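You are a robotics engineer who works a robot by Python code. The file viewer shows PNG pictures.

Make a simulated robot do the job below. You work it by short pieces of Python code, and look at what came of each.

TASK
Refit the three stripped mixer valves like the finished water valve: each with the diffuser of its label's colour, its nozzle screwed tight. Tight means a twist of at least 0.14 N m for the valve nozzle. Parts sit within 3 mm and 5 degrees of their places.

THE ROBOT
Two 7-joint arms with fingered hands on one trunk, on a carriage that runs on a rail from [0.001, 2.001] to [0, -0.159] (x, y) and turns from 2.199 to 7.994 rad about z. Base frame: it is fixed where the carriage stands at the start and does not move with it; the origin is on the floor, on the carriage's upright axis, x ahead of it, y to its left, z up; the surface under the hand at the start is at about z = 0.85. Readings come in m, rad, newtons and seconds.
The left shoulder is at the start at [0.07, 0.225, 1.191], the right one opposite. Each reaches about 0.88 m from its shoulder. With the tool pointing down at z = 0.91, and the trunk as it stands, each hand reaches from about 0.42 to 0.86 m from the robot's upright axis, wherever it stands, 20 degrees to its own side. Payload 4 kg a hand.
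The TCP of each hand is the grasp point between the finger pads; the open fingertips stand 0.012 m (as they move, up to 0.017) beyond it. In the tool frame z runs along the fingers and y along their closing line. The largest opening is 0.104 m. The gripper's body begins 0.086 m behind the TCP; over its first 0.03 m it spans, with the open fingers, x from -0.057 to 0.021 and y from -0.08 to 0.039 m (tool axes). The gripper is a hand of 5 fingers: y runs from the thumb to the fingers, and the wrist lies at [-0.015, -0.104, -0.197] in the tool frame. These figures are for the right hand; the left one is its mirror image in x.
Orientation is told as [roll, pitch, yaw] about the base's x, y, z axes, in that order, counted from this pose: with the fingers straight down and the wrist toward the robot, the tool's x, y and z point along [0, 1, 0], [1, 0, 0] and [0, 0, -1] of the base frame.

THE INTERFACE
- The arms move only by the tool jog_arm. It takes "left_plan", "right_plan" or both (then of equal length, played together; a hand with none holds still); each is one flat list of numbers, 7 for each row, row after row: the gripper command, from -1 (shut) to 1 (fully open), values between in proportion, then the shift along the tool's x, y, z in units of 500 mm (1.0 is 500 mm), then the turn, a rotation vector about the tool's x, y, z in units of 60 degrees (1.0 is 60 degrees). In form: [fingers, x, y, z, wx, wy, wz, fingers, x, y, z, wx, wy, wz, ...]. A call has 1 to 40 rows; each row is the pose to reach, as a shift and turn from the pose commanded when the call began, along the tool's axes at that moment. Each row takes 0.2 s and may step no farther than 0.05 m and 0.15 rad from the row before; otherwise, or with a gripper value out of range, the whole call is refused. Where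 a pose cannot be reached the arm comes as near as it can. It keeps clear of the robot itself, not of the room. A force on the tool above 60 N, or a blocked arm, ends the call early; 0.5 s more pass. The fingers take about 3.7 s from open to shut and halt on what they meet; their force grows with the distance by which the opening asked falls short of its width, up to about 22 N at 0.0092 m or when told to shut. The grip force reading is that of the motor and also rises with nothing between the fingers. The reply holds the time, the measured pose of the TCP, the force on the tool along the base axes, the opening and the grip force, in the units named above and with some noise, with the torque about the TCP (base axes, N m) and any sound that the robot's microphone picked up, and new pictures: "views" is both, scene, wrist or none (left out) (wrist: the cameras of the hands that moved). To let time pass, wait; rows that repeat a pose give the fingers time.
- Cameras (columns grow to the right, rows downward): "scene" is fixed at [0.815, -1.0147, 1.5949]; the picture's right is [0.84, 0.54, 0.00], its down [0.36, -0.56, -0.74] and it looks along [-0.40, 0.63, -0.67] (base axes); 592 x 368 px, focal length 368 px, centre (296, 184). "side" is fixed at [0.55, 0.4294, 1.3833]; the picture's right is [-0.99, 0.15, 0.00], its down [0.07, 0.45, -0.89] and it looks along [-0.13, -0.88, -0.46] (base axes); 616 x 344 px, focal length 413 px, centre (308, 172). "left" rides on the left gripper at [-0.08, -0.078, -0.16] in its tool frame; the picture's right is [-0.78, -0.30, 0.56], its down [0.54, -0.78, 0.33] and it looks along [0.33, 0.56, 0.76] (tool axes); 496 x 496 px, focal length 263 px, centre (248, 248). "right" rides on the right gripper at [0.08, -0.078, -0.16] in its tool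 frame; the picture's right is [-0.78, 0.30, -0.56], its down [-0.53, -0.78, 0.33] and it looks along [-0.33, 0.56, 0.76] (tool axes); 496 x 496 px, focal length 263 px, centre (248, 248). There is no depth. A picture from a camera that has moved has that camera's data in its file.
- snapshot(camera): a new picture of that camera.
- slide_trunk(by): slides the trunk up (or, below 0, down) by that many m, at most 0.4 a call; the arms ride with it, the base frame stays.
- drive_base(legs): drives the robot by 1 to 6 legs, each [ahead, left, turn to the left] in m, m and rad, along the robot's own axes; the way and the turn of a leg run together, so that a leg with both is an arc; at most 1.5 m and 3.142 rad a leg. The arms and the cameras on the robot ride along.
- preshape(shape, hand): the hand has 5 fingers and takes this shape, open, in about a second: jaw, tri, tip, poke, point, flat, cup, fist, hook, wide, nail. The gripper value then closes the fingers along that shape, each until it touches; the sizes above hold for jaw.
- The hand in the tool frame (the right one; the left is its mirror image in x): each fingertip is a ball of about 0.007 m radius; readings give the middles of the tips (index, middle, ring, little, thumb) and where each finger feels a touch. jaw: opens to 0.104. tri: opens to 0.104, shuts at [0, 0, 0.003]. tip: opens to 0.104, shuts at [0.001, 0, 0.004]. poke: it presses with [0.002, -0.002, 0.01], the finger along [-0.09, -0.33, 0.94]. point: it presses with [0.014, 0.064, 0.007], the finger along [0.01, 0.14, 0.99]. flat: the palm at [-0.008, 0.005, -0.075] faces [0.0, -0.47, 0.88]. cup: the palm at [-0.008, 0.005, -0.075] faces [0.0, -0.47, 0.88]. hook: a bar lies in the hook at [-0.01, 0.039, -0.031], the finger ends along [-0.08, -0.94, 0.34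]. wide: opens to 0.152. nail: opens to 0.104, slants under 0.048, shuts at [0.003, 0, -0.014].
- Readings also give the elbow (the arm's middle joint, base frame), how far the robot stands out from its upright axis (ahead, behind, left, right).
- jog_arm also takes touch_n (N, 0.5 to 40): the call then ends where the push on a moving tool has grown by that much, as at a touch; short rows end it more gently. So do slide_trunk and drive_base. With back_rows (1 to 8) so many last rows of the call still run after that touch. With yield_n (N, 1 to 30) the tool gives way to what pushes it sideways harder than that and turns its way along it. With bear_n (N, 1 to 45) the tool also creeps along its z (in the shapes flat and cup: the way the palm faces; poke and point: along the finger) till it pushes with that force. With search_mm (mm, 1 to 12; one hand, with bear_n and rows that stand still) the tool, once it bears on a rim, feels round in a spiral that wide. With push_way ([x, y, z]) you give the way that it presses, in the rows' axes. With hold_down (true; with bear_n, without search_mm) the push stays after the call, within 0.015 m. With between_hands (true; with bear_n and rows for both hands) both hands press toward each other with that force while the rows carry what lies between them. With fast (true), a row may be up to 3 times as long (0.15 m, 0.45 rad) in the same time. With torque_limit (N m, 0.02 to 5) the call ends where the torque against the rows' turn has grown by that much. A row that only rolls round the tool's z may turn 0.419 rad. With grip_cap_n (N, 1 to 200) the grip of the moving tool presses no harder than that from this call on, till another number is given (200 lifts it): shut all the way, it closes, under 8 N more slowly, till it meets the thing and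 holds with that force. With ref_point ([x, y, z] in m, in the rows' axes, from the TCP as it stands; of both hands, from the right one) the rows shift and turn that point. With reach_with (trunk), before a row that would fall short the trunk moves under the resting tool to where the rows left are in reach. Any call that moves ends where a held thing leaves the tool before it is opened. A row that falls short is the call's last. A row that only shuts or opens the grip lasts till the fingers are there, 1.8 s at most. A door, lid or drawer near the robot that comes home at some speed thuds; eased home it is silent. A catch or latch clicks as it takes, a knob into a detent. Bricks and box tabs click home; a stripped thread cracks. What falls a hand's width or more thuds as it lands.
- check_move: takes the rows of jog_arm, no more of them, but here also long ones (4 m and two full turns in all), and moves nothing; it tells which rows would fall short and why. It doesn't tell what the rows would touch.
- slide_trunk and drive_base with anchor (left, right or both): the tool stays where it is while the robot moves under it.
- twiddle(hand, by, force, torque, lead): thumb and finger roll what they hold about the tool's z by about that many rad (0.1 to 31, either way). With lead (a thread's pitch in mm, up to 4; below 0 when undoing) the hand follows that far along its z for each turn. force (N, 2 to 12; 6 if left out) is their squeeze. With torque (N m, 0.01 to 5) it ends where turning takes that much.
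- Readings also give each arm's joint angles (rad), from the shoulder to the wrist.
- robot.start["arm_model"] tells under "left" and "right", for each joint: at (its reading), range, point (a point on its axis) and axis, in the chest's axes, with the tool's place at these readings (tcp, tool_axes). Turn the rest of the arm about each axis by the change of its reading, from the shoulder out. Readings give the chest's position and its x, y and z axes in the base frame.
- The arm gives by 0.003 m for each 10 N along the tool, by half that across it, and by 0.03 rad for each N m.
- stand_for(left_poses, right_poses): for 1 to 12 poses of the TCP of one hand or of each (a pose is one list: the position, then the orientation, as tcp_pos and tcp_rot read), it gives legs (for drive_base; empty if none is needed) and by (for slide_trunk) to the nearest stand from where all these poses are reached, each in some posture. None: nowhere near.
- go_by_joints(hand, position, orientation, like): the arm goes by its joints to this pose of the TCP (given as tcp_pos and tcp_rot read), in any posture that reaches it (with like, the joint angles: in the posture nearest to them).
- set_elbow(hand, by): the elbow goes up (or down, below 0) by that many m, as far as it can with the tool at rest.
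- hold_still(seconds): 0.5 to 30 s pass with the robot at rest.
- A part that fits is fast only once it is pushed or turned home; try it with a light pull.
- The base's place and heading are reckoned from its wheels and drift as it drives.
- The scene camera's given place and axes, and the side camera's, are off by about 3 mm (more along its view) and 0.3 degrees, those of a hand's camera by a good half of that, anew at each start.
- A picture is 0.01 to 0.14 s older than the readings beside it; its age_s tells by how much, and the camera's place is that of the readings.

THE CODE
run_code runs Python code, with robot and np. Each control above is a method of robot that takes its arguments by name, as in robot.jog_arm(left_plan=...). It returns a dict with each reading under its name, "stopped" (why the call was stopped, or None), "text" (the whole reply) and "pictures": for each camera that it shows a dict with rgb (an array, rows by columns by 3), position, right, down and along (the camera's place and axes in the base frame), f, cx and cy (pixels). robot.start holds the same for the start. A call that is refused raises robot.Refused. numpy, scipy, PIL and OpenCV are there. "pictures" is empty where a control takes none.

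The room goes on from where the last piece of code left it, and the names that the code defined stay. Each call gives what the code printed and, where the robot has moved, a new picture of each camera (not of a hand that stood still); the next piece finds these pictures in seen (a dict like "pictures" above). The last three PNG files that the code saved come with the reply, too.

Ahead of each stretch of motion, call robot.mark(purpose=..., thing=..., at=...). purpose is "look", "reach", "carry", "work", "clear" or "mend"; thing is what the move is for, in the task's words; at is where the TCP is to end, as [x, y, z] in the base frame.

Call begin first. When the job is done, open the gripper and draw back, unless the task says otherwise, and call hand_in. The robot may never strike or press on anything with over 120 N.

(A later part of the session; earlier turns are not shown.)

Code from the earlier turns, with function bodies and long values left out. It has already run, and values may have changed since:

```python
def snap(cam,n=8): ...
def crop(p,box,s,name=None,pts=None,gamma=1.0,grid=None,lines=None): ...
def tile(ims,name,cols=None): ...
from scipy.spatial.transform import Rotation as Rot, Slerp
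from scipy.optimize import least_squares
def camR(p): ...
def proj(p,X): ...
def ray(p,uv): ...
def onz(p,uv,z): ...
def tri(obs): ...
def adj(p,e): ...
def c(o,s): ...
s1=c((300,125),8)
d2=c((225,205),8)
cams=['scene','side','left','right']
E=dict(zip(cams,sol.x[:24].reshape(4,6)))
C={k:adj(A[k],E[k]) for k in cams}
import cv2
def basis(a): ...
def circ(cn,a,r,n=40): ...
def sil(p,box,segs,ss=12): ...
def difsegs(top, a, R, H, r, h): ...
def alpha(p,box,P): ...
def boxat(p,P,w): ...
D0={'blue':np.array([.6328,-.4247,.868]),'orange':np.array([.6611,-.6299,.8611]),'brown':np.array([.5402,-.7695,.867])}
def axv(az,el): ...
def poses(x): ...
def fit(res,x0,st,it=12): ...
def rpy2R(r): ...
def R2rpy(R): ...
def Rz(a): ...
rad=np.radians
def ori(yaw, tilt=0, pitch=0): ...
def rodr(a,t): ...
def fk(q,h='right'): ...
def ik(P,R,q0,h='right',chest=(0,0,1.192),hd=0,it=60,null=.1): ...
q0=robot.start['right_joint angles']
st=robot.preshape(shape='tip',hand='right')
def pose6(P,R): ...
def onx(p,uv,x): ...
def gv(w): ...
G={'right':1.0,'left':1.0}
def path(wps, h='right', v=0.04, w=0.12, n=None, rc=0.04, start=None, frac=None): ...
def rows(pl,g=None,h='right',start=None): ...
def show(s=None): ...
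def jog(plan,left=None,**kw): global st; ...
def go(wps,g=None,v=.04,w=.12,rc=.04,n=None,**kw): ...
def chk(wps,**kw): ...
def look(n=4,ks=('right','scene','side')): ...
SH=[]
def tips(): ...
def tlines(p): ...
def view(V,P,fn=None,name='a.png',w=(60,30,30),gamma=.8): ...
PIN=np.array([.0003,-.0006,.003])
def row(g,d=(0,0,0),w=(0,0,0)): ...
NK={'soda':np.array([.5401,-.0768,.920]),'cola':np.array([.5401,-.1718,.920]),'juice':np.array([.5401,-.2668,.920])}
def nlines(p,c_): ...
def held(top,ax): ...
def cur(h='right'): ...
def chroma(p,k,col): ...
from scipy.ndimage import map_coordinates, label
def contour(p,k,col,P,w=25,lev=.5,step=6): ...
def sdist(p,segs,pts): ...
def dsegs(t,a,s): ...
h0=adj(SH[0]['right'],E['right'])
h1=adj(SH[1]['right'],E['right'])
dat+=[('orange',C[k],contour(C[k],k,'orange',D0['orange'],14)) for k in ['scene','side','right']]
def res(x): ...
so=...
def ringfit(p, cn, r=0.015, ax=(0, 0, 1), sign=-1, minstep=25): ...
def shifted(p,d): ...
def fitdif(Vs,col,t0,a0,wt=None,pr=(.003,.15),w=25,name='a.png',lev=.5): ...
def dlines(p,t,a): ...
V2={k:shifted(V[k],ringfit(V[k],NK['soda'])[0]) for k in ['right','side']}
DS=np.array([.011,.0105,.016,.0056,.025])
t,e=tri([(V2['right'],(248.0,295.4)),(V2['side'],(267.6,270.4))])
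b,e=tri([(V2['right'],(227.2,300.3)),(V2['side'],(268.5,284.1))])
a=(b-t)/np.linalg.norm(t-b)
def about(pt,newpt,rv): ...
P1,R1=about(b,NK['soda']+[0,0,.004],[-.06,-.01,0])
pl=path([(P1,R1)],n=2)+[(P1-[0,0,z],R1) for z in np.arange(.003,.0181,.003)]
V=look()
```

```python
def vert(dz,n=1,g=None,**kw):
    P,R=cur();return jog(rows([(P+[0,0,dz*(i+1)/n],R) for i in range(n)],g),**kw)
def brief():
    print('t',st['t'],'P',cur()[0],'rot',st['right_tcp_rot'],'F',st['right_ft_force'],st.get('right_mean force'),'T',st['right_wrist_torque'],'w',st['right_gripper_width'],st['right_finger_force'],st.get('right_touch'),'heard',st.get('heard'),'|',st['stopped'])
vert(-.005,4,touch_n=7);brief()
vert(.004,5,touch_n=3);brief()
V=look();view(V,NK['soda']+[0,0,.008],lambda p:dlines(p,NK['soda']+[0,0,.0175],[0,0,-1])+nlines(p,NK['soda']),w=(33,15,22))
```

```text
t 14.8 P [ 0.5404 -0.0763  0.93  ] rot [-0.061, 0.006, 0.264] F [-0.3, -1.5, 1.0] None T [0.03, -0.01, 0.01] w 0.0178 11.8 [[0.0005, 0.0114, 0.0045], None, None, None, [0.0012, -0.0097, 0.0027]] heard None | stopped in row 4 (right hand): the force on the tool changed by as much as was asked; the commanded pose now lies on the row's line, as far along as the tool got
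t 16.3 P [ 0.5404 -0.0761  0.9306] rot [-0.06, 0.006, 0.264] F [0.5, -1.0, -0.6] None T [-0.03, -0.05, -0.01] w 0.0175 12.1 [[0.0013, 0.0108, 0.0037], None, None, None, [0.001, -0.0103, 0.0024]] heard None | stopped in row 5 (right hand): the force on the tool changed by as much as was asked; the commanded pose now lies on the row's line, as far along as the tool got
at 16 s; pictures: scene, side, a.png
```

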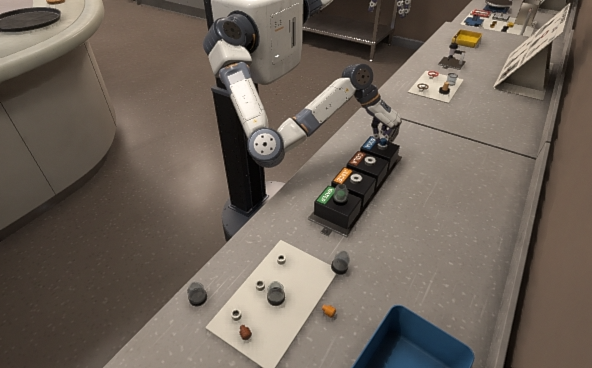

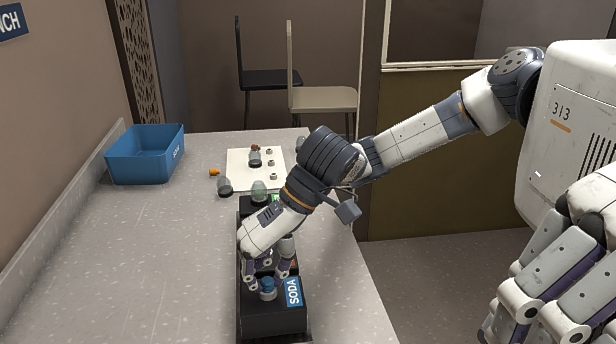

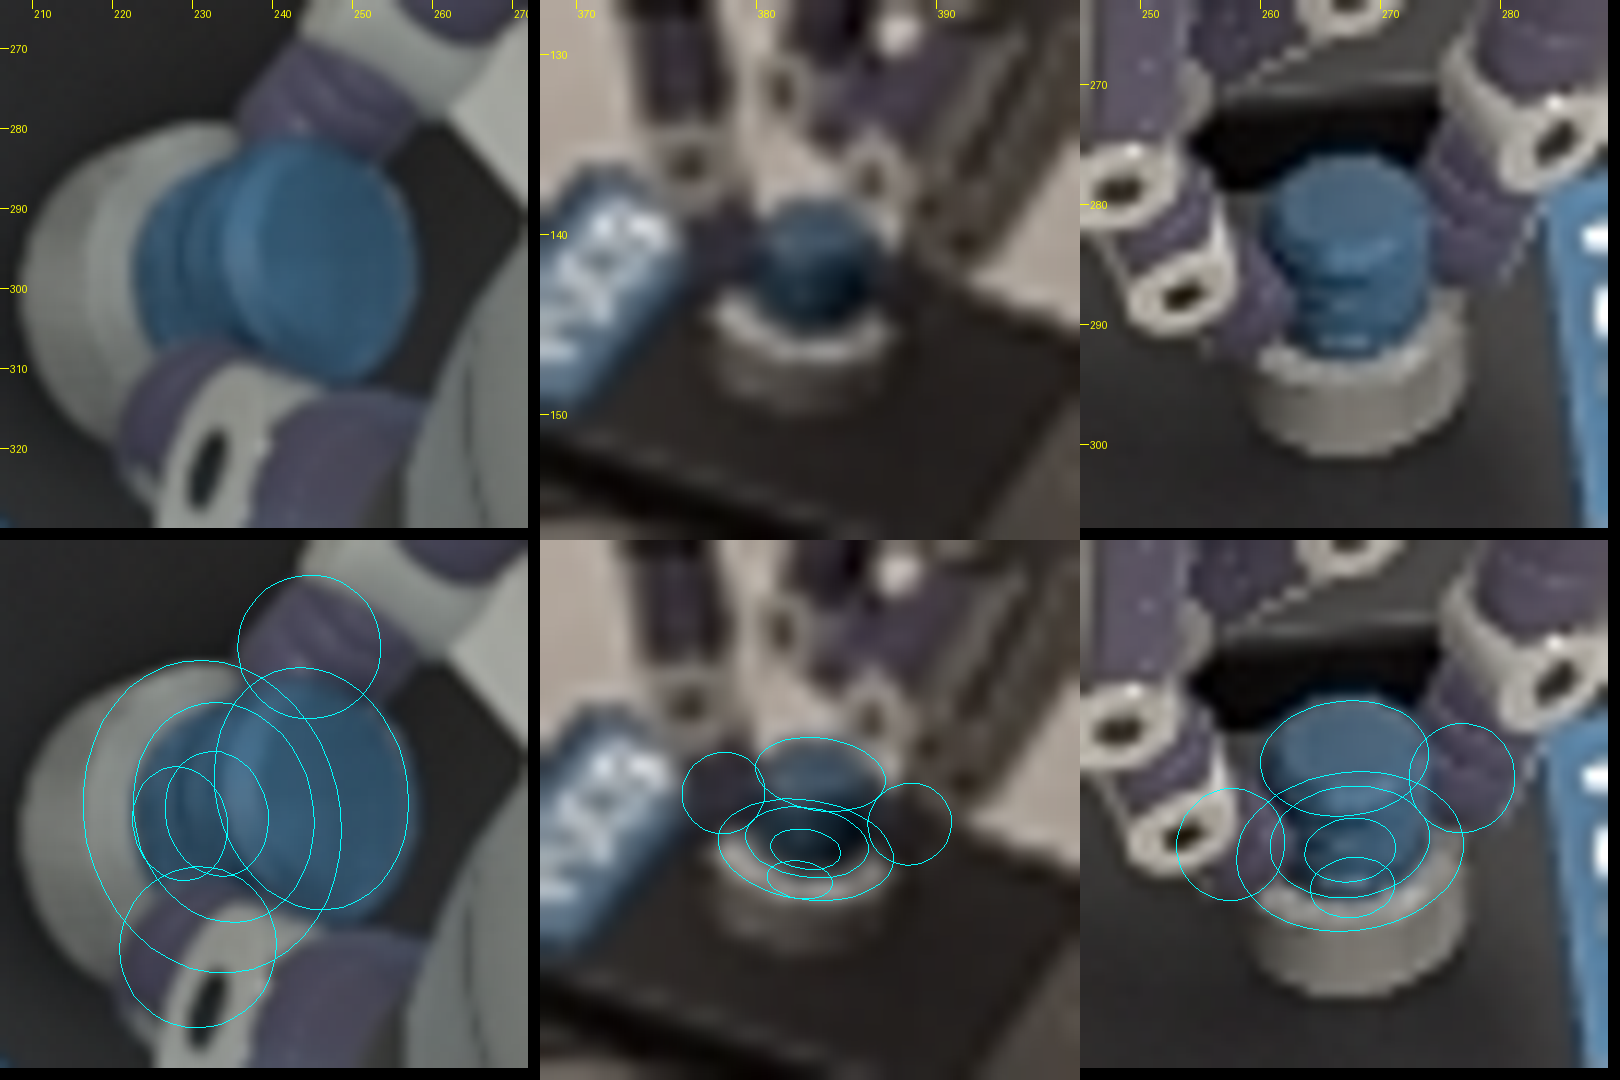

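```python
HS=np.array([[.003,.030,-.008,.009],[.006,.038,-.032,.011],[.007,.033,-.056,.012],[.008,.028,-.08,.016],
[.002,-.028,-.016,.011],[.004,-.035,-.045,.013],[.005,-.038,-.075,.019],
[-.010,.033,-.028,.011],[-.01,.008,-.028,.011],[-.029,.026,-.032,.011],[-.027,.003,-.034,.011],[-.044,.021,-.04,.011],[-.041,.003,-.037,.011],[-.047,.014,-.082,.013],
[.003,0,-.10,.021],[-.036,0,-.10,.022],[.002,-.035,-.12,.022],[-.035,-.035,-.12,.023],[-.015,-.071,-.153,.045],[-.015,-.104,-.197,.058],[.083,-.083,-.167,.028]])
def sdbox(Pn,lo,hi):
    d=np.maximum(np.array(lo)-Pn,Pn-np.array(hi));return np.linalg.norm(np.maximum(d,0),axis=-1)+np.minimum(d.max(-1),0)
def sdcyl(Pn,c_,r,z0,z1):
    d=np.stack([np.linalg.norm(Pn[:,:2]-c_,axis=1)-r,np.maximum(z0-Pn[:,2],Pn[:,2]-z1)],1);return np.linalg.norm(np.maximum(d,0),axis=-1)+np.minimum(d.max(-1),0)
OB={'table':('b',[.34,-.97,.5],[1,2,.85]),'mat':('b',[.456,-.8,.85],[.626,-.52,.855]),'valves':('b',[.484,-.403,.85],[.584,-.036,.9095]),'bin':('b',[.757,-.865,.85],[.93,-.584,.94]),
'wn':('c',[.54,-.362],.018,.9,.96),'n1':('c',[.624,-.514],.02,.85,.903),'n2':('c',[.542,-.665],.018,.85,.905),'n3':('c',[.393,-.757],.018,.85,.9),
'r1':('c',[.4957,-.575],.011,.85,.869),'r2':('c',[.4957,-.661],.011,.85,.869),'r3':('c',[.4957,-.7465],.011,.85,.869),
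'soda':('c',[.54,-.0768],.015,.9,.938),'cola':('c',[.54,-.1718],.015,.9,.92),'juice':('c',[.54,-.2668],.015,.9,.92)}
def clear(P,R,extra=None):
    S=HS if extra is None else np.r_[HS,extra]
    Pn=P+S[:,:3]@R.T;best=(9,None,None)
    for n,o in OB.items():
        d=(sdbox(Pn,*o[1:]) if o[0]=='b' else sdcyl(Pn,*o[1:]))-S[:,3]
        if d.min()<best[0]: best=(round(float(d.min()),4),n,int(d.argmin()))
    return best
print(onz(C['side'],d2(134,884),.9095),onz(C['side'],d2(653,820),.9095),onz(C['scene'],s1(386,728),.9095))
qn=np.array(st['right_joint angles'])
for pos in [(.41,-.50,.861),(.41,-.58,.861),(.47,-.47,.861),(.555,-.575,.866),(.68,-.42,.861),(.66,-.30,.861),(.503,-.267,.9205)]:
    for yaw in [-70,-45,-20,0,25]:
        o=[]
        for t_ in [-20,55]:
            R=ori(yaw,t_);P=np.array(pos)-R@PIN;q,e,m,el=ik(P,R,q0);o.append((round(e,3),round(m,2),el.round(2),clear(P,R)))
        print(pos,yaw,*o[0],'|',*o[1],q.round(1))
for yaw in [-45,-20,0,20,40]:
    for t_ in [-30,-40]:
        R=ori(yaw,t_);P=NK['juice']+[0,0,.009]-R@PIN;q,e,m,el=ik(P,R,q0);print(yaw,t_,round(e,3),round(m,2),el.round(2),clear(P,R))
```

```text
[ 0.5816 -0.037   0.9095] [ 0.483  -0.0386  0.9095] [ 0.5835 -0.401   0.9095]
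(0.41, -0.5, 0.861) -70 0.0 0.33 [ 0.06 -0.56  1.21] (0.0133, 'table', 0) | 0.0 0.03 [ 0.29 -0.48  1.17] (-0.0467, 'valves', 20) [ 1.5  0.9 -2.1  1.5  1.1 -2.   1.5]
(0.41, -0.5, 0.861) -45 0.0 0.42 [ 0.03 -0.56  1.23] (0.0133, 'table', 0) | 0.0 0.03 [ 0.24 -0.51  1.14] (-0.0277, 'valves', 20) [ 1.3  1.1 -1.9  1.8  0.6 -2.   1.3]
(0.41, -0.5, 0.861) -20 0.0 0.59 [ 0.04 -0.56  1.25] (0.0133, 'table', 0) | 0.0 0.17 [ 0.14 -0.53  1.06] (0.0061, 'table', 0) [ 0.4  1.2 -0.9  2.1  0.  -1.8  0.8]
(0.41, -0.5, 0.861) 0 0.0 0.64 [ 0.03 -0.56  1.21] (0.0133, 'table', 0) | 0.0 0.31 [ 0.11 -0.56  1.12] (0.0061, 'table', 0) [ 0.3  1.4 -1.   2.2 -0.1 -1.5  0.8]
(0.41, -0.5, 0.861) 25 0.0 0.38 [ 0.07 -0.57  1.19] (0.0133, 'table', 0) | 0.0 0.28 [ 0.07 -0.57  1.2 ] (0.0061, 'table', 0) [ 0.5  1.6 -1.3  2.2 -0.4 -1.   0.9]
(0.41, -0.58, 0.861) -70 0.0 0.52 [ 0.04 -0.56  1.22] (0.0133, 'table', 0) | 0.0 0.08 [ 0.25 -0.51  1.15] (0.0017, 'wn', 19) [ 1.4  1.  -1.9  1.4  0.9 -1.9  1.3]
(0.41, -0.58, 0.861) -45 0.0 0.65 [ 0.02 -0.56  1.24] (0.0133, 'table', 0) | 0.0 0.11 [ 0.17 -0.53  1.09] (-0.0277, 'valves', 20) [ 0.7  1.2 -1.1  1.7  0.3 -1.9  1. ]
(0.41, -0.58, 0.861) -20 0.0 0.77 [ 0.02 -0.56  1.21] (0.0133, 'table', 0) | 0.0 0.43 [ 0.12 -0.55  1.12] (0.0061, 'table', 0) [ 0.4  1.4 -1.   2.   0.1 -1.6  0.8]
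(0.41, -0.58, 0.861) 0 0.0 0.39 [ 0.04 -0.56  1.19] (0.0133, 'table', 0) | 0.0 0.44 [ 0.09 -0.56  1.18] (0.0061, 'table', 0) [ 0.4  1.6 -1.1  2.1 -0.  -1.2  0.9]
(0.41, -0.58, 0.861) 25 0.0 0.3 [ 0.09 -0.56  1.18] (0.0133, 'table', 0) | 0.0 0.46 [ 0.05 -0.56  1.23] (0.0061, 'table', 0) [ 0.6  1.7 -1.4  2.1 -0.5 -0.8  1.1]
(0.47, -0.47, 0.861) -70 0.0 0.43 [ 0.1  -0.56  1.16] (0.0133, 'table', 0) | 0.0 0.05 [ 0.34 -0.44  1.16] (-0.042, 'wn', 18) [ 1.5  0.7 -2.1  1.3  1.2 -2.   1.5]
(0.47, -0.47, 0.861) -45 0.0 0.48 [ 0.08 -0.57  1.2 ] (0.0133, 'table', 0) | 0.0 0.08 [ 0.3  -0.47  1.15] (-0.0467, 'valves', 20) [ 1.4  0.9 -2.   1.6  0.8 -1.9  1.3]
(0.47, -0.47, 0.861) -20 0.0 0.64 [ 0.07 -0.57  1.2 ] (0.0133, 'table', 0) | 0.0 0.18 [ 0.16 -0.46  0.96] (-0.0126, 'valves', 14) [ 0.3  0.8 -0.5  1.9 -0.3 -1.8  0.4]
(0.47, -0.47, 0.861) 0 0.0 0.81 [ 0.08 -0.57  1.19] (0.0133, 'table', 0) | 0.0 0.44 [ 0.13 -0.53  1.05] (-0.0214, 'valves', 3) [ 0.3  1.1 -0.8  2.1 -0.1 -1.5  0.6]
(0.47, -0.47, 0.861) 25 0.0 0.68 [ 0.11 -0.56  1.14] (0.0133, 'table', 0) | 0.0 0.36 [ 0.1  -0.56  1.14] (-0.0041, 'valves', 2) [ 0.4  1.5 -1.1  2.2 -0.2 -1.   0.7]
(0.555, -0.575, 0.866) -70 0.0 0.91 [ 0.13 -0.55  1.12] (0.0133, 'r1', 12) | 0.0 0.27 [ 0.37 -0.35  1.08] (-0.0151, 'n1', 6) [ 1.2  0.4 -1.2  0.3  0.2 -1.7  0.8]
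(0.555, -0.575, 0.866) -45 0.0 1.0 [ 0.12 -0.56  1.15] (0.0078, 'n2', 11) | 0.0 0.25 [ 0.27 -0.44  1.02] (-0.005, 'n1', 3) [ 0.8  0.7 -0.8  1.1 -0.1 -1.8  0.6]
(0.555, -0.575, 0.866) -20 0.0 1.17 [ 0.12 -0.56  1.13] (0.0038, 'n2', 11) | 0.0 0.5 [ 0.2  -0.48  1.01] (-0.0417, 'valves', 20) [ 0.6  0.9 -0.6  1.5 -0.1 -1.5  0.4]
(0.555, -0.575, 0.866) 0 0.0 0.98 [ 0.16 -0.53  1.07] (0.012, 'n2', 12) | 0.0 0.82 [ 0.16 -0.53  1.06] (-0.0166, 'valves', 20) [ 0.5  1.1 -0.7  1.7  0.  -1.2  0.4]
(0.555, -0.575, 0.866) 25 0.0 0.46 [ 0.25 -0.5   1.08] (0.0133, 'mat', 0) | 0.0 0.78 [ 0.12 -0.56  1.13] (0.0061, 'mat', 0) [ 0.5  1.4 -1.   1.7 -0.  -0.7  0.5]
(0.68, -0.42, 0.861) -70 0.0 0.59 [ 0.26 -0.43  0.99] (0.0108, 'wn', 18) | 0.078 0.02 [ 0.4  -0.23  1.1 ] (0.0061, 'table', 0) [ 1.3  0.1 -1.5  0.1  0.5 -1.8  0.9]
(0.68, -0.42, 0.861) -45 0.0 0.9 [ 0.23 -0.47  1.01] (0.0133, 'n1', 13) | 0.015 0.02 [ 0.4  -0.22  1.09] (0.0061, 'table', 0) [ 1.3  0.  -1.2  0.1  0.  -1.5  0.7]
(0.68, -0.42, 0.861) -20 0.0 1.06 [ 0.23 -0.47  1.02] (0.0133, 'table', 0) | 0.0 0.45 [ 0.34 -0.35  1.02] (0.0061, 'table', 0) [ 1.   0.4 -1.   1.  -0.1 -1.6  0.5]
(0.68, -0.42, 0.861) 0 0.0 0.97 [ 0.26 -0.46  1.03] (0.0133, 'table', 0) | 0.0 0.66 [ 0.29 -0.4   1.  ] (-0.0144, 'valves', 20) [ 0.8  0.6 -0.9  1.3 -0.2 -1.4  0.3]
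(0.68, -0.42, 0.861) 25 0.0 0.44 [ 0.33 -0.42  1.07] (0.0133, 'table', 0) | 0.0 0.98 [ 0.23 -0.45  1.  ] (-0.0467, 'valves', 20) [ 0.6  0.8 -0.7  1.5 -0.  -1.   0. ]
(0.66, -0.3, 0.861) -70 0.0 0.37 [ 0.27 -0.38  0.97] (0.0063, 'valves', 13) | 0.064 0.02 [ 0.4  -0.23  1.11] (0.0061, 'table', 0) [ 1.3  0.1 -1.7  0.4  0.8 -2.   1.1]
(0.66, -0.3, 0.861) -45 0.0 0.7 [ 0.25 -0.44  1.  ] (0.0131, 'wn', 17) | 0.006 0.19 [ 0.39 -0.19  1.08] (0.0061, 'table', 0) [ 1.2 -0.1 -1.4  0.2  0.3 -1.7  0.8]
(0.66, -0.3, 0.861) -20 0.0 0.97 [ 0.24 -0.46  1.01] (0.0018, 'wn', 18) | 0.0 0.23 [ 0.36 -0.3   1.03] (0.0061, 'table', 0) [ 1.   0.3 -1.2  1.  -0.  -1.8  0.6]
(0.66, -0.3, 0.861) 0 0.0 1.02 [ 0.25 -0.46  1.01] (0.008, 'wn', 18) | 0.0 0.42 [ 0.31 -0.35  0.98] (-0.0344, 'valves', 20) [ 0.8  0.4 -1.   1.4 -0.2 -1.6  0.3]
(0.66, -0.3, 0.861) 25 0.0 0.85 [ 0.28 -0.43  1.03] (0.0133, 'table', 0) | 0.0 0.77 [ 0.26 -0.41  0.98] (-0.0467, 'valves', 20) [ 0.7  0.6 -0.9  1.7 -0.1 -1.2  0.1]
(0.503, -0.267, 0.9205) -70 0.0 0.11 [ 0.26 -0.49  1.09] (0.0133, 'valves', 0) | 0.0 0.02 [ 0.4  -0.28  1.23] (0.0061, 'valves', 0) [ 1.7  0.2 -2.4  1.2  1.8 -2.   1.6]
(0.503, -0.267, 0.9205) -45 0.0 0.24 [ 0.19 -0.52  1.07] (0.0085, 'juice', 0) | 0.0 0.08 [ 0.4  -0.3   1.24] (-0.0042, 'juice', 0) [ 1.8  0.3 -2.3  1.5  1.4 -1.9  1.6]
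(0.503, -0.267, 0.9205) -20 0.0 0.3 [ 0.15 -0.54  1.09] (0.0028, 'juice', 0) | 0.0 0.13 [ 0.39 -0.33  1.24] (-0.0044, 'juice', 0) [ 1.8  0.4 -2.3  1.8  1.1 -1.9  1.5]
(0.503, -0.267, 0.9205) 0 0.0 0.41 [ 0.14 -0.55  1.1 ] (0.0028, 'juice', 0) | 0.0 0.09 [ 0.37 -0.39  1.2 ] (-0.0044, 'juice', 0) [ 1.6  0.6 -2.1  2.1  0.6 -1.9  1.2]
(0.503, -0.267, 0.9205) 25 0.0 0.61 [ 0.16 -0.53  1.08] (0.0028, 'juice', 0) | 0.0 0.24 [ 0.18 -0.43  0.94] (0.0031, 'juice', 0) [ 0.4  0.7 -0.8  2.3 -0.3 -1.6  0. ]
-45 -30 0.0 0.31 [ 0.18 -0.51  1.03] (0.0164, 'juice', 0)
-45 -40 0.0 0.29 [ 0.13 -0.5   1.  ] (0.0126, 'valves', 12)
-20 -30 0.0 0.42 [ 0.15 -0.54  1.08] (0.0026, 'wn', 11)
-20 -40 0.0 0.45 [ 0.13 -0.55  1.1 ] (-0.0093, 'wn', 13)
0 -30 0.0 0.58 [ 0.16 -0.54  1.08] (0.006, 'wn', 13)
0 -40 0.0 0.65 [ 0.14 -0.54  1.08] (-0.0093, 'wn', 13)
20 -30 0.0 0.79 [ 0.18 -0.51  1.04] (0.0164, 'juice', 0)
20 -40 0.0 0.88 [ 0.18 -0.5   1.02] (0.0071, 'wn', 15)
40 -30 0.0 0.7 [ 0.22 -0.49  1.05] (0.0164, 'juice', 0)
40 -40 0.0 0.61 [ 0.23 -0.48  1.04] (0.0126, 'valves', 12)
at 16 s; pictures: none, as the robot has not moved
```

```python
PIN=np.array([.0006,0,.003])
TIPS=np.array([[0,.024,.004,.007],[0,-.024,.003,.007]])
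def pclear(pl,extra=TIPS,skip=0):
    print('clear',[clear(p,r,extra)[:2] for p,r in pl[skip:]])
Ro=ori(-96,-20);Ho=np.array([.6604,-.6304,.8612]);Po=Ho-Ro@PIN
P,R=cur()
wps=[(P+[0,0,.05],R),([.60,-.36,1.02],ori(-55,-12)),(Po+[0,.02,.11],Ro),(Po+[0,0,.028],Ro)]
pl=chk(wps,v=.035,rc=.035);pclear(pl)
robot.mark(purpose='clear',thing='blue diffuser',at=[float(x) for x in P+[0,0,.05]])
jog(row(gv(.036)));brief()
assert st['right_gripper_width']>.027
robot.mark(purpose='reach',thing='orange diffuser',at=[float(x) for x in Po])
go(wps,v=.035,rc=.035);show()
ao=axv(3.0375,0)
V=look();view(V,Ho+[0,0,.012],lambda p:dlines(p,Ho-ao*.0085,ao),w=(45,22,22))
```

```text
25 rows every row is in reach
right fingertips at the last pose, as now bent (base frame): [[0.66, -0.646, 0.891], [0.631, -0.626, 0.946], [0.615, -0.622, 0.947], [0.602, -0.619, 0.947], [0.663, -0.616, 0.891]]
clear [(0.0014, 'soda'), (0.0109, 'soda'), (0.0296, 'soda'), (0.0432, 'soda'), (0.0585, 'soda'), (0.0618, 'cola'), (0.0653, 'cola'), (0.0716, 'cola'), (0.076, 'juice'), (0.0768, 'juice'), (0.0724, 'wn'), (0.0651, 'wn'), (0.0585, 'wn'), (0.056, 'wn'), (0.0606, 'wn'), (0.0763, 'wn'), (0.0857, 'n1'), (0.0797, 'n1'), (0.0742, 'n1'), (0.0712, 'n1'), (0.0743, 'n1'), (0.0719, 'n1'), (0.0482, 'n2'), (0.0373, 'n2'), (0.0311, 'table')]
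t 17.6 P [ 0.5406 -0.0762  0.9309] rot [-0.06, 0.009, 0.264] F [-0.3, -0.6, 0.2] [0.21, -0.45, -0.13] T [0.01, 0.0, 0.02] w 0.0373 0.1 None heard None | None
t: 23.0
right_tcp_pos: [0.6598, -0.6301, 0.8932]
right_tcp_rot: [0.347, -0.004, -1.669]
right_ft_force: [-0.1, -0.2, -0.3]
right_wrist_torque: [0.04, 0.04, 0.0]
right_gripper_width: 0.0377
right_finger_force: 0.0
right_fingertips: [[0.0002, 0.0253, 0.0042], [-0.0096, -0.004, -0.0491], [-0.0248, -0.0068, -0.0549], [-0.0361, -0.008, -0.0628], [0.0007, -0.0268, 0.0029]]
right_joint angles: [0.855, 0.712, -0.328, 0.939, 0.093, -1.375, 1.6]
right_elbow: [0.2808, -0.4415, 1.0333]
right joints allow a turn about the tool's z of: [0.524, -1.396]
chest position: [0.0004, 0.0006, 1.1902]
at 23 s; pictures: scene, right, side, a.png
```

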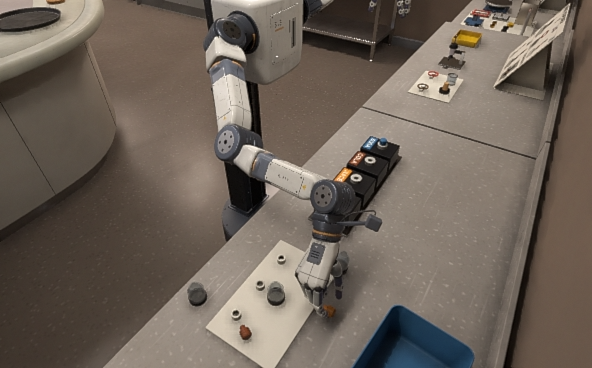

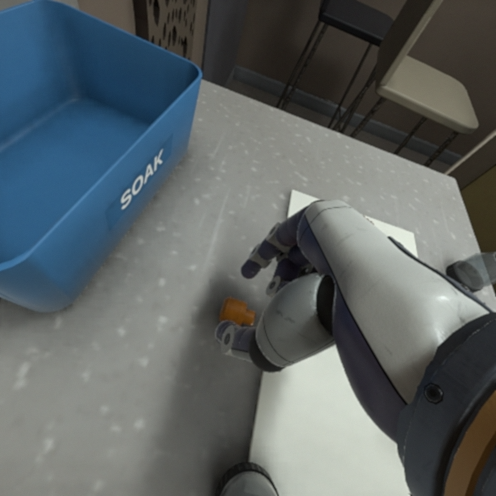

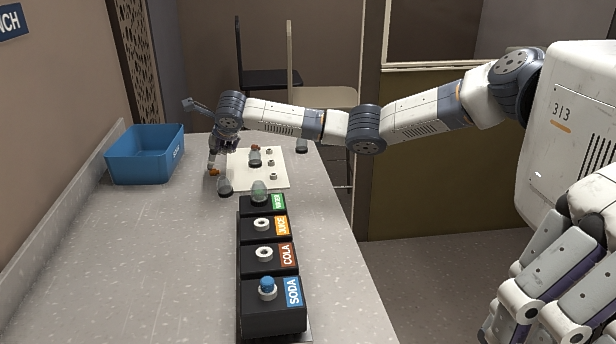

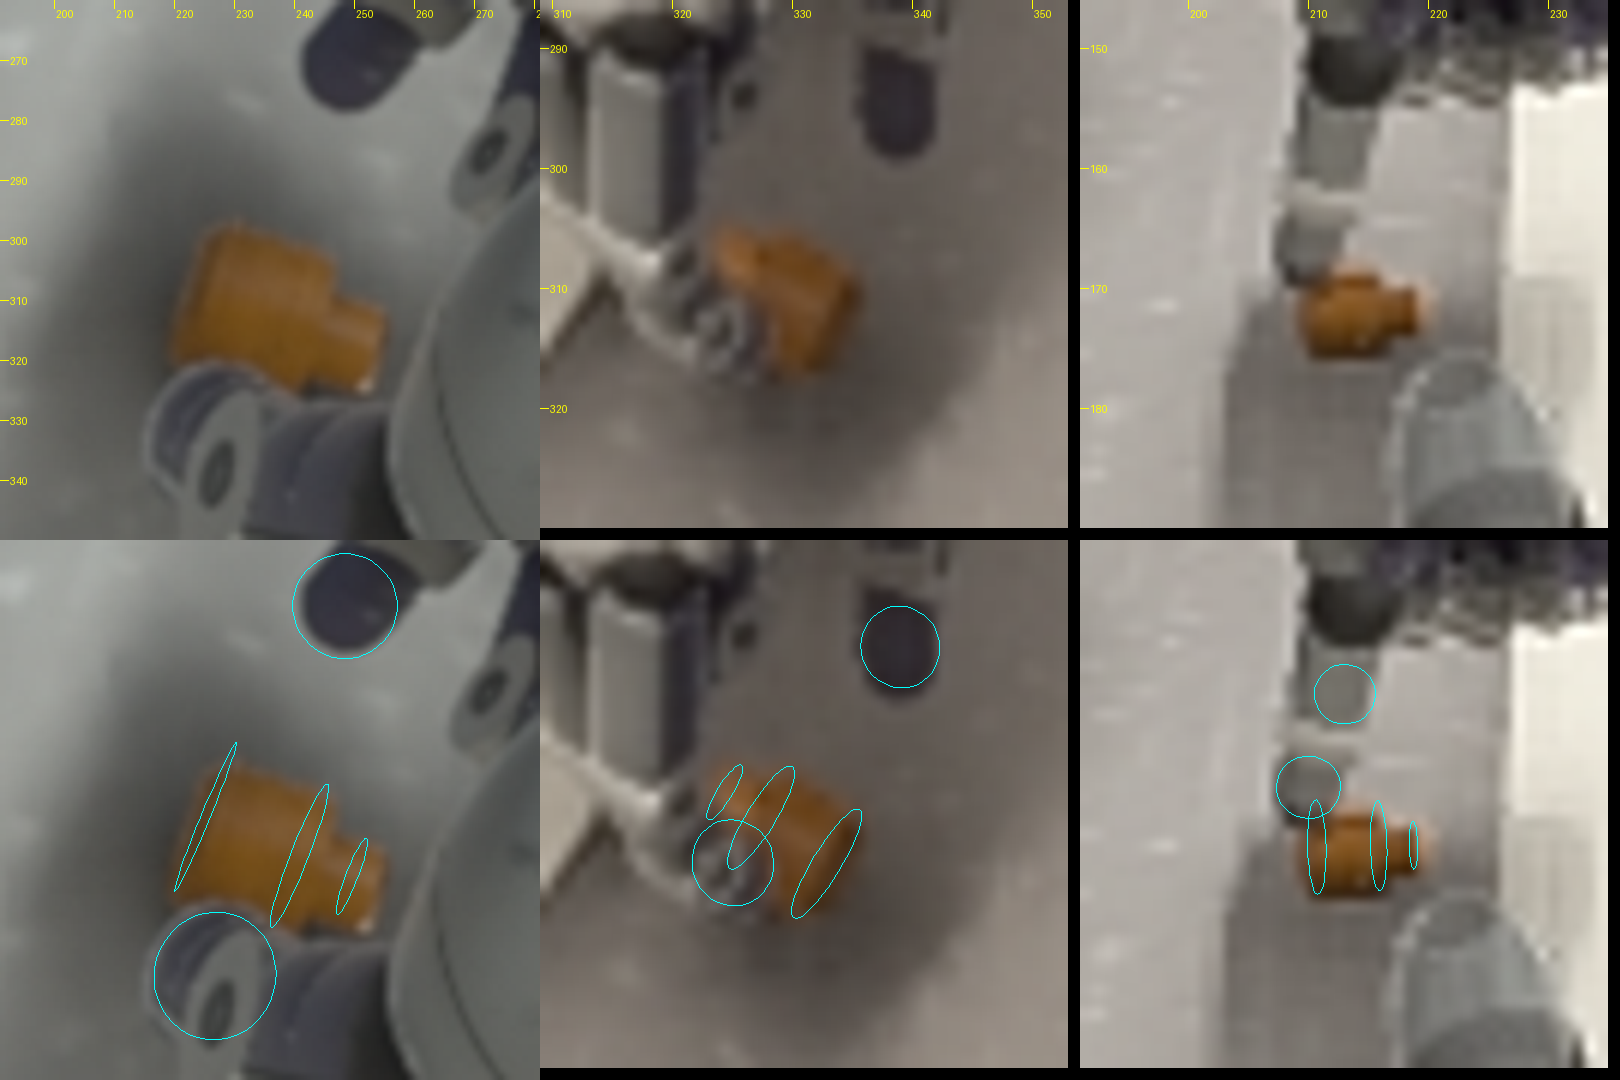

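```python
DS=np.array([.011,.0105,.0175,.0056,.027])
H,e=tri([(V['right'],(233.7,311.2)),(V['right'],(233.7,311.2)),(V['side'],(213.0,172.1)),(V['scene'],(330.0,310.7))]);print(H,e)
Ho=np.array([H[0],H[1],.8608]);Po=Ho-Ro@PIN
go([(Po,Ro)],g=gv(.031),v=.015);brief()
V=look();view(V,Ho,lambda p:dlines(p,H-ao*.00875,ao),w=(45,22,22));print(tips(),tips().mean(0))
```

```text
[ 0.6596 -0.6292  0.8603] [array([-0.5996, -0.1482]), array([-0.5996, -0.1482]), array([ 0.5114, -0.1029]), array([0.1977, 0.0059])]
t 24.3 P [ 0.6571 -0.6303  0.8637] rot [0.354, 0.001, -1.679] F [0.1, -0.2, -0.3] None T [0.02, 0.0, -0.02] w 0.0282 0.0 None heard None | None
[[ 0.6564 -0.6536  0.8599]
 [ 0.6611 -0.6079  0.8612]] [ 0.6588 -0.6308  0.8605]
at 24 s; pictures: scene, right, side, a.png
```

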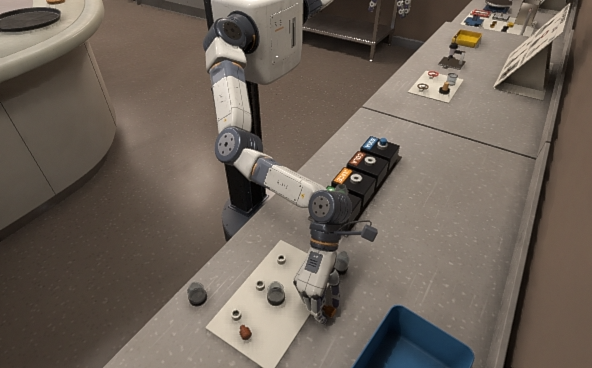

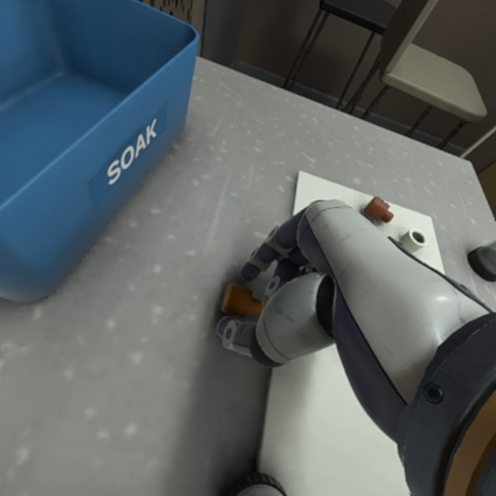

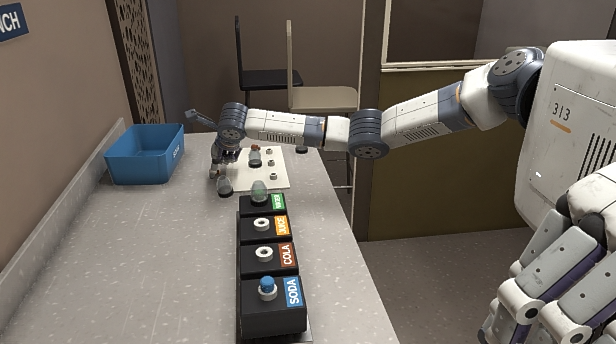

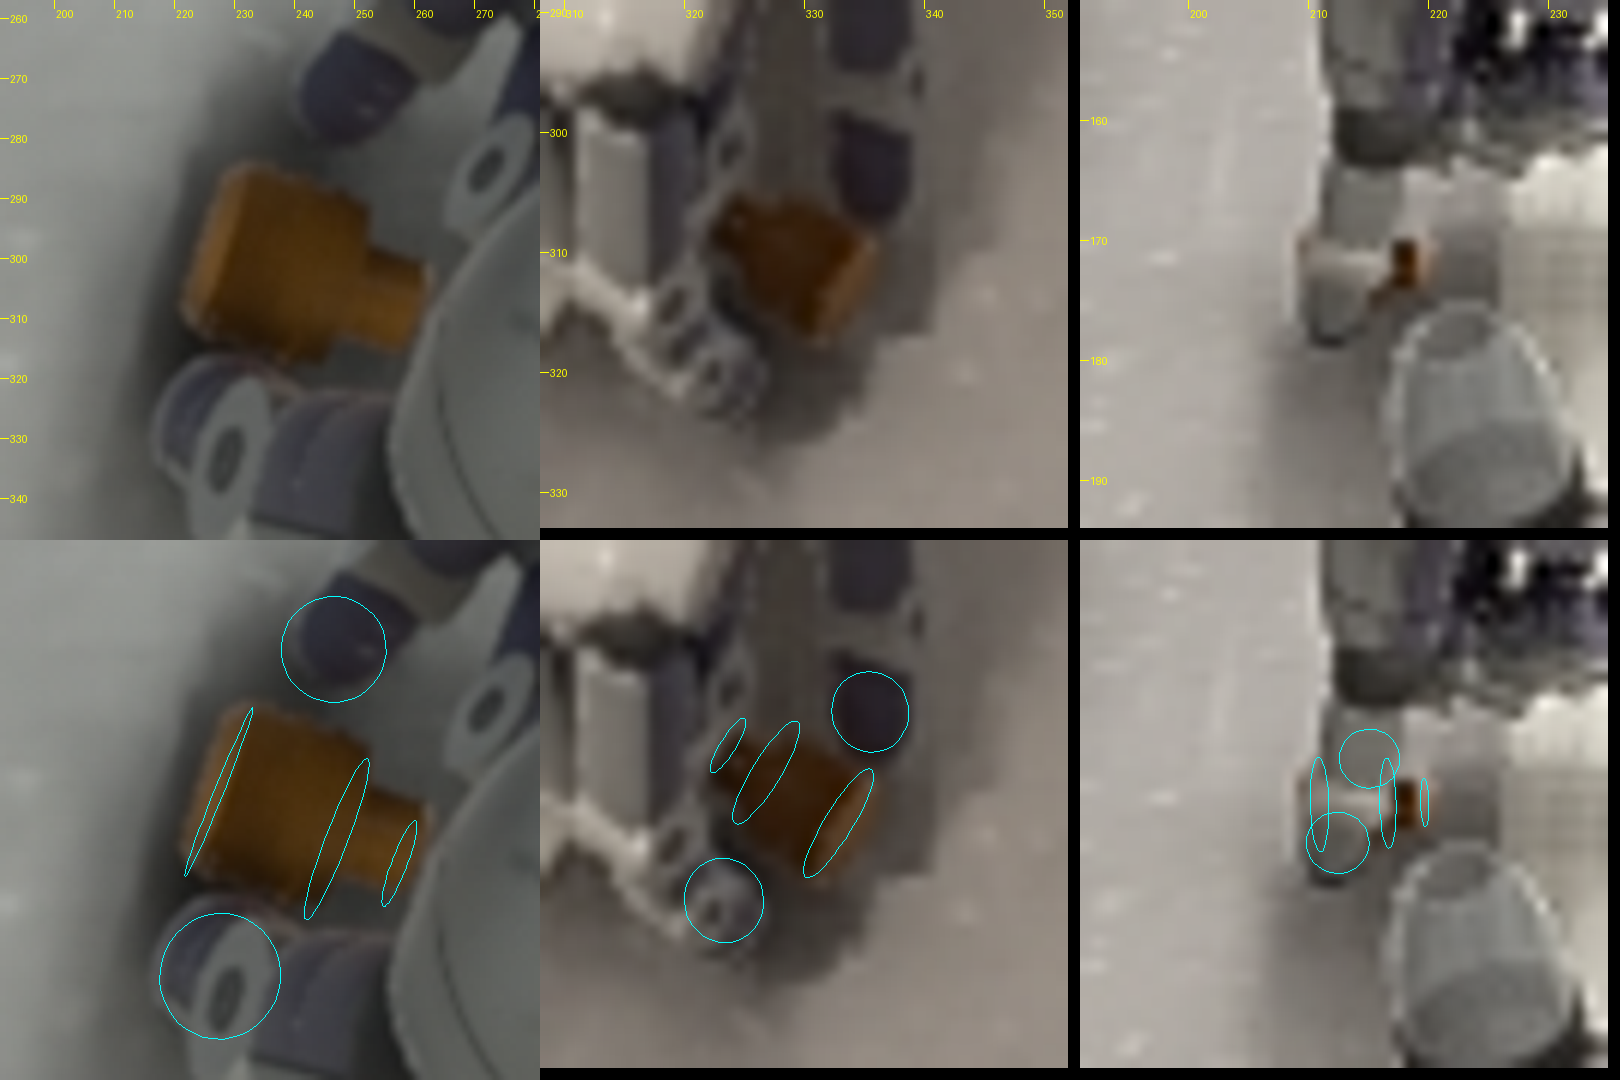

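```python
Vbrown=V
P,R=cur();d=R.T@np.array([.001,.0013,0])
jog(row(G['right'],d)+row(-1,d)+row(-1,d),grip_cap_n=10);brief()
V=look();view(V,Ho,lambda p:dlines(p,H-ao*.00875,ao),w=(45,22,22));print(tips(),tips().mean(0))
SP=np.array([.42,-.515,.8608]);YR=0
Rl=ori(YR,-20);Pl=SP-Rl@PIN
P,R=cur()
wps=[(P+[0,0,.085],R),(Pl+[.02,-.01,.075],Rl),(Pl+[0,0,.006],Rl)]
pl=chk(wps,v=.035,rc=.03);pclear(pl,np.r_[TIPS,[[0,0,.003,.012]]])
for t_ in [0,20,40,55,60]: R_=ori(YR,t_);print(t_,clear(SP-R_@PIN,R_))
OBt=OB.pop('table')
for t_ in [0,20,40,55,60]: R_=ori(YR,t_);print(t_,clear(SP-R_@PIN,R_))
OB['table']=OBt
```

```text
t 26.0 P [ 0.6577 -0.6291  0.8644] rot [0.354, 0.002, -1.677] F [0.7, -0.1, 0.7] [0.27, -0.07, 0.01] T [0.0, 0.0, -0.02] w 0.0134 10.0 [[0.0002, 0.0115, 0.0044], None, None, None, [0.0, -0.0094, 0.0042]] heard None | None
[[ 0.657  -0.6448  0.86  ]
 [ 0.6599 -0.6139  0.8618]] [ 0.6585 -0.6293  0.8609]
21 rows every row is in reach
right fingertips at the last pose, as now bent (base frame): [[0.436, -0.515, 0.866], [0.418, -0.542, 0.918], [0.413, -0.561, 0.919], [0.413, -0.573, 0.921], [0.406, -0.515, 0.867]]
clear [(0.0066, 'table'), (0.0275, 'table'), (0.05, 'n2'), (0.0628, 'n2'), (0.0606, 'n2'), (0.0565, 'n2'), (0.0542, 'n2'), (0.0529, 'n2'), (0.0517, 'n2'), (0.0519, 'n2'), (0.0535, 'n2'), (0.0571, 'n2'), (0.0593, 'r1'), (0.0584, 'r1'), (0.0601, 'r1'), (0.0636, 'r1'), (0.0682, 'r1'), (0.0571, 'mat'), (0.0305, 'mat'), (0.0112, 'table'), (0.0046, 'table')]
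0 (0.0103, 'mat', 0)
20 (0.0108, 'mat', 0)
40 (0.0087, 'table', 0)
55 (0.0061, 'table', 0)
60 (-0.0034, 'table', 20)
0 (0.0103, 'mat', 0)
20 (0.0108, 'mat', 0)
40 (0.0108, 'mat', 0)
55 (0.0104, 'mat', 0)
60 (0.0102, 'mat', 0)
at 26 s; pictures: scene, right, side, a.png
```

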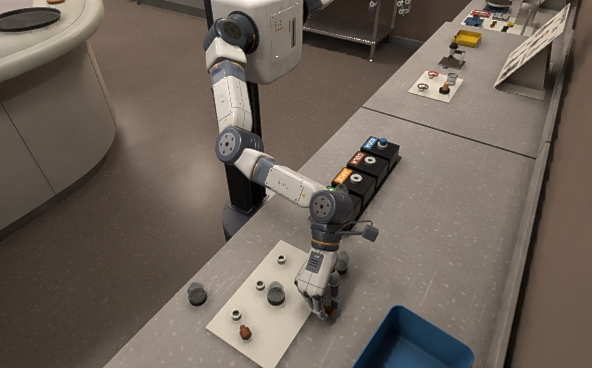

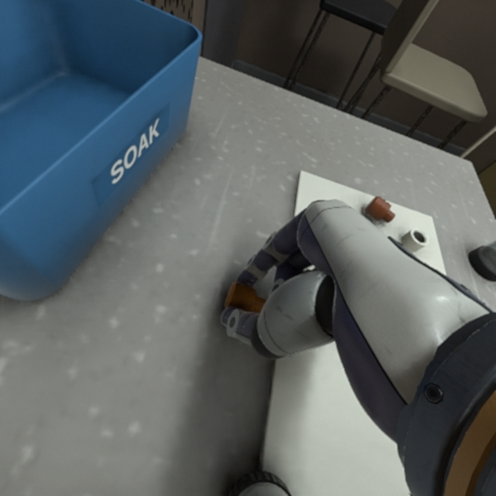

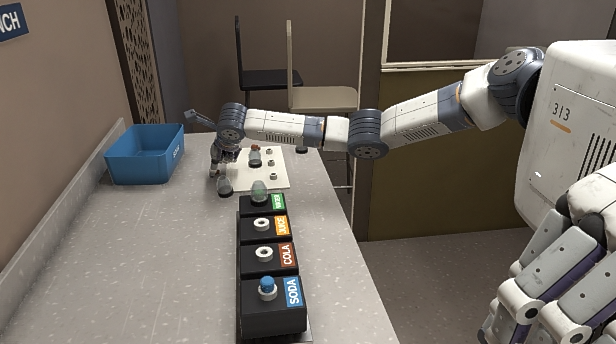

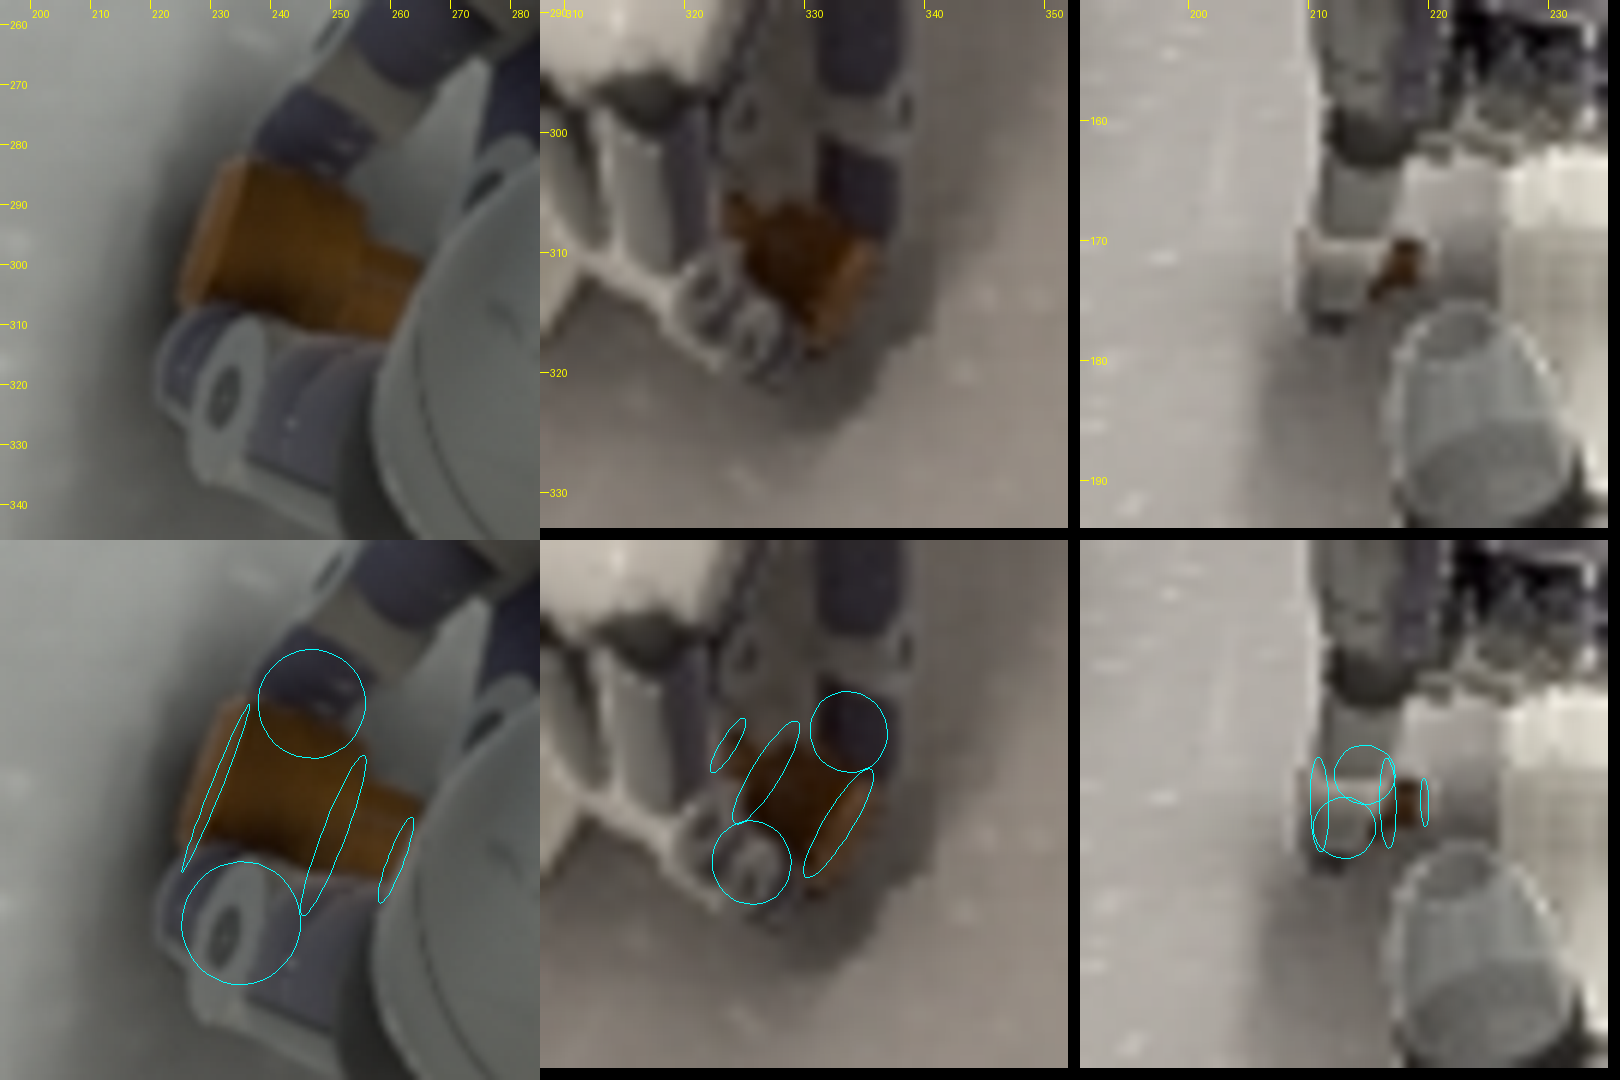

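```python
SP=np.array([.415,-.505,.8608]);YR=10
Rl=ori(YR,-20);Pl=SP-Rl@PIN
for t_ in [0,20,40,55,58,60]: R_=ori(YR,t_);print(t_,clear(SP-R_@PIN,R_),ik(SP-R_@PIN,R_,q0))
P,R=cur()
wps=[(P+[0,0,.085],R),(Pl+[.02,-.01,.075],Rl),(Pl+[0,0,.006],Rl)]
robot.mark(purpose='carry',thing='orange diffuser',at=[float(x) for x in Pl])
go(wps,v=.035,rc=.03);brief()
vert(-.010,5,touch_n=2);show()
V=look();al=-Rz(rad(YR))@[0,1,0];view(V,SP,lambda p:dlines(p,tips().mean(0)-al*.00875,al),w=(45,22,22));print(tips(),tips().mean(0))
```

```text
0 (0.0128, 'table', 0) (array([ 0.6732,  1.7665, -1.232 ,  1.892 ,  1.571 , -0.3574, -0.0313]), np.float64(3.2151207306168286e-16), np.float64(0.6212644106962302), array([ 0.0456, -0.5622,  1.2334]))
20 (0.0113, 'table', 0) (array([ 0.6217,  1.7492, -1.208 ,  2.0942,  0.5313, -0.5759,  0.778 ]), np.float64(1.7841054630906914e-16), np.float64(0.4190242432625637), array([ 0.0514, -0.563 ,  1.2302]))
40 (0.0087, 'table', 0) (array([ 0.508 ,  1.6385, -1.1719,  2.2084,  0.0857, -0.9888,  0.9177]), np.float64(2.203112633653094e-16), np.float64(0.3048319759276281), array([ 0.0746, -0.5655,  1.1998]))
55 (0.0061, 'table', 0) (array([ 0.3903,  1.5058, -1.1334,  2.2192, -0.1634, -1.2841,  0.8503]), np.float64(1.4703941886567388e-16), np.float64(0.29408216343111393), array([ 0.0932, -0.5631,  1.1581]))
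58 (0.0056, 'table', 0) (array([ 0.3585,  1.4761, -1.1176,  2.2131, -0.2139, -1.3352,  0.8262]), np.float64(4.296891889576175e-16), np.float64(0.3001460905353057), array([ 0.0958, -0.5618,  1.1482]))
60 (0.0052, 'table', 0) (array([ 0.3355,  1.4558, -1.1049,  2.2076, -0.2482, -1.3671,  0.8082]), np.float64(1.692412385490165e-16), np.float64(0.30568128546774975), array([ 0.0972, -0.5607,  1.1414]))
t 31.1 P [ 0.416  -0.5059  0.8705] rot [0.352, 0.002, 0.17] F [0.2, 0.2, 0.3] None T [-0.03, 0.01, 0.0] w 0.0133 9.9 [[-0.0008, 0.0097, 0.0045], None, None, None, [0.0011, -0.0101, 0.0045]] heard None | None
t: 32.7
right_tcp_pos: [0.4164, -0.5048, 0.8649]
right_tcp_rot: [0.352, -0.002, 0.169]
right_ft_force: [-0.7, 0.0, 0.5]
right_wrist_torque: [-0.01, 0.0, -0.02]
right_gripper_width: 0.0133
right_finger_force: 9.8
right_fingertips: [[-0.0006, 0.0157, 0.0044], [-0.0086, -0.002, -0.0581], [-0.0245, -0.0038, -0.0655], [-0.0368, -0.006, -0.0698], [0.0005, -0.0147, 0.0026]]
right_touch: [[0.0005, 0.0095, 0.0038], -, -, -, [0.0015, -0.0108, 0.0037]]
right_joint angles: [-0.346, 0.962, 0.538, 1.632, 1.56, -1.23, -0.358]
right_elbow: [0.0257, -0.5118, 1.0121]
right joints allow a turn about the tool's z of: [3.316, -2.443]
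chest position: [0.0008, -0.0005, 1.1921]
stopped in row 5 (right hand): the force on the tool changed by as much as was asked; the commanded pose now lies on the row's line, as far along as the tool got
[[ 0.4326 -0.5018  0.8606]
 [ 0.4025 -0.5065  0.8626]] [ 0.4175 -0.5042  0.8616]
at 33 s; pictures: scene, right, side, a.png
```

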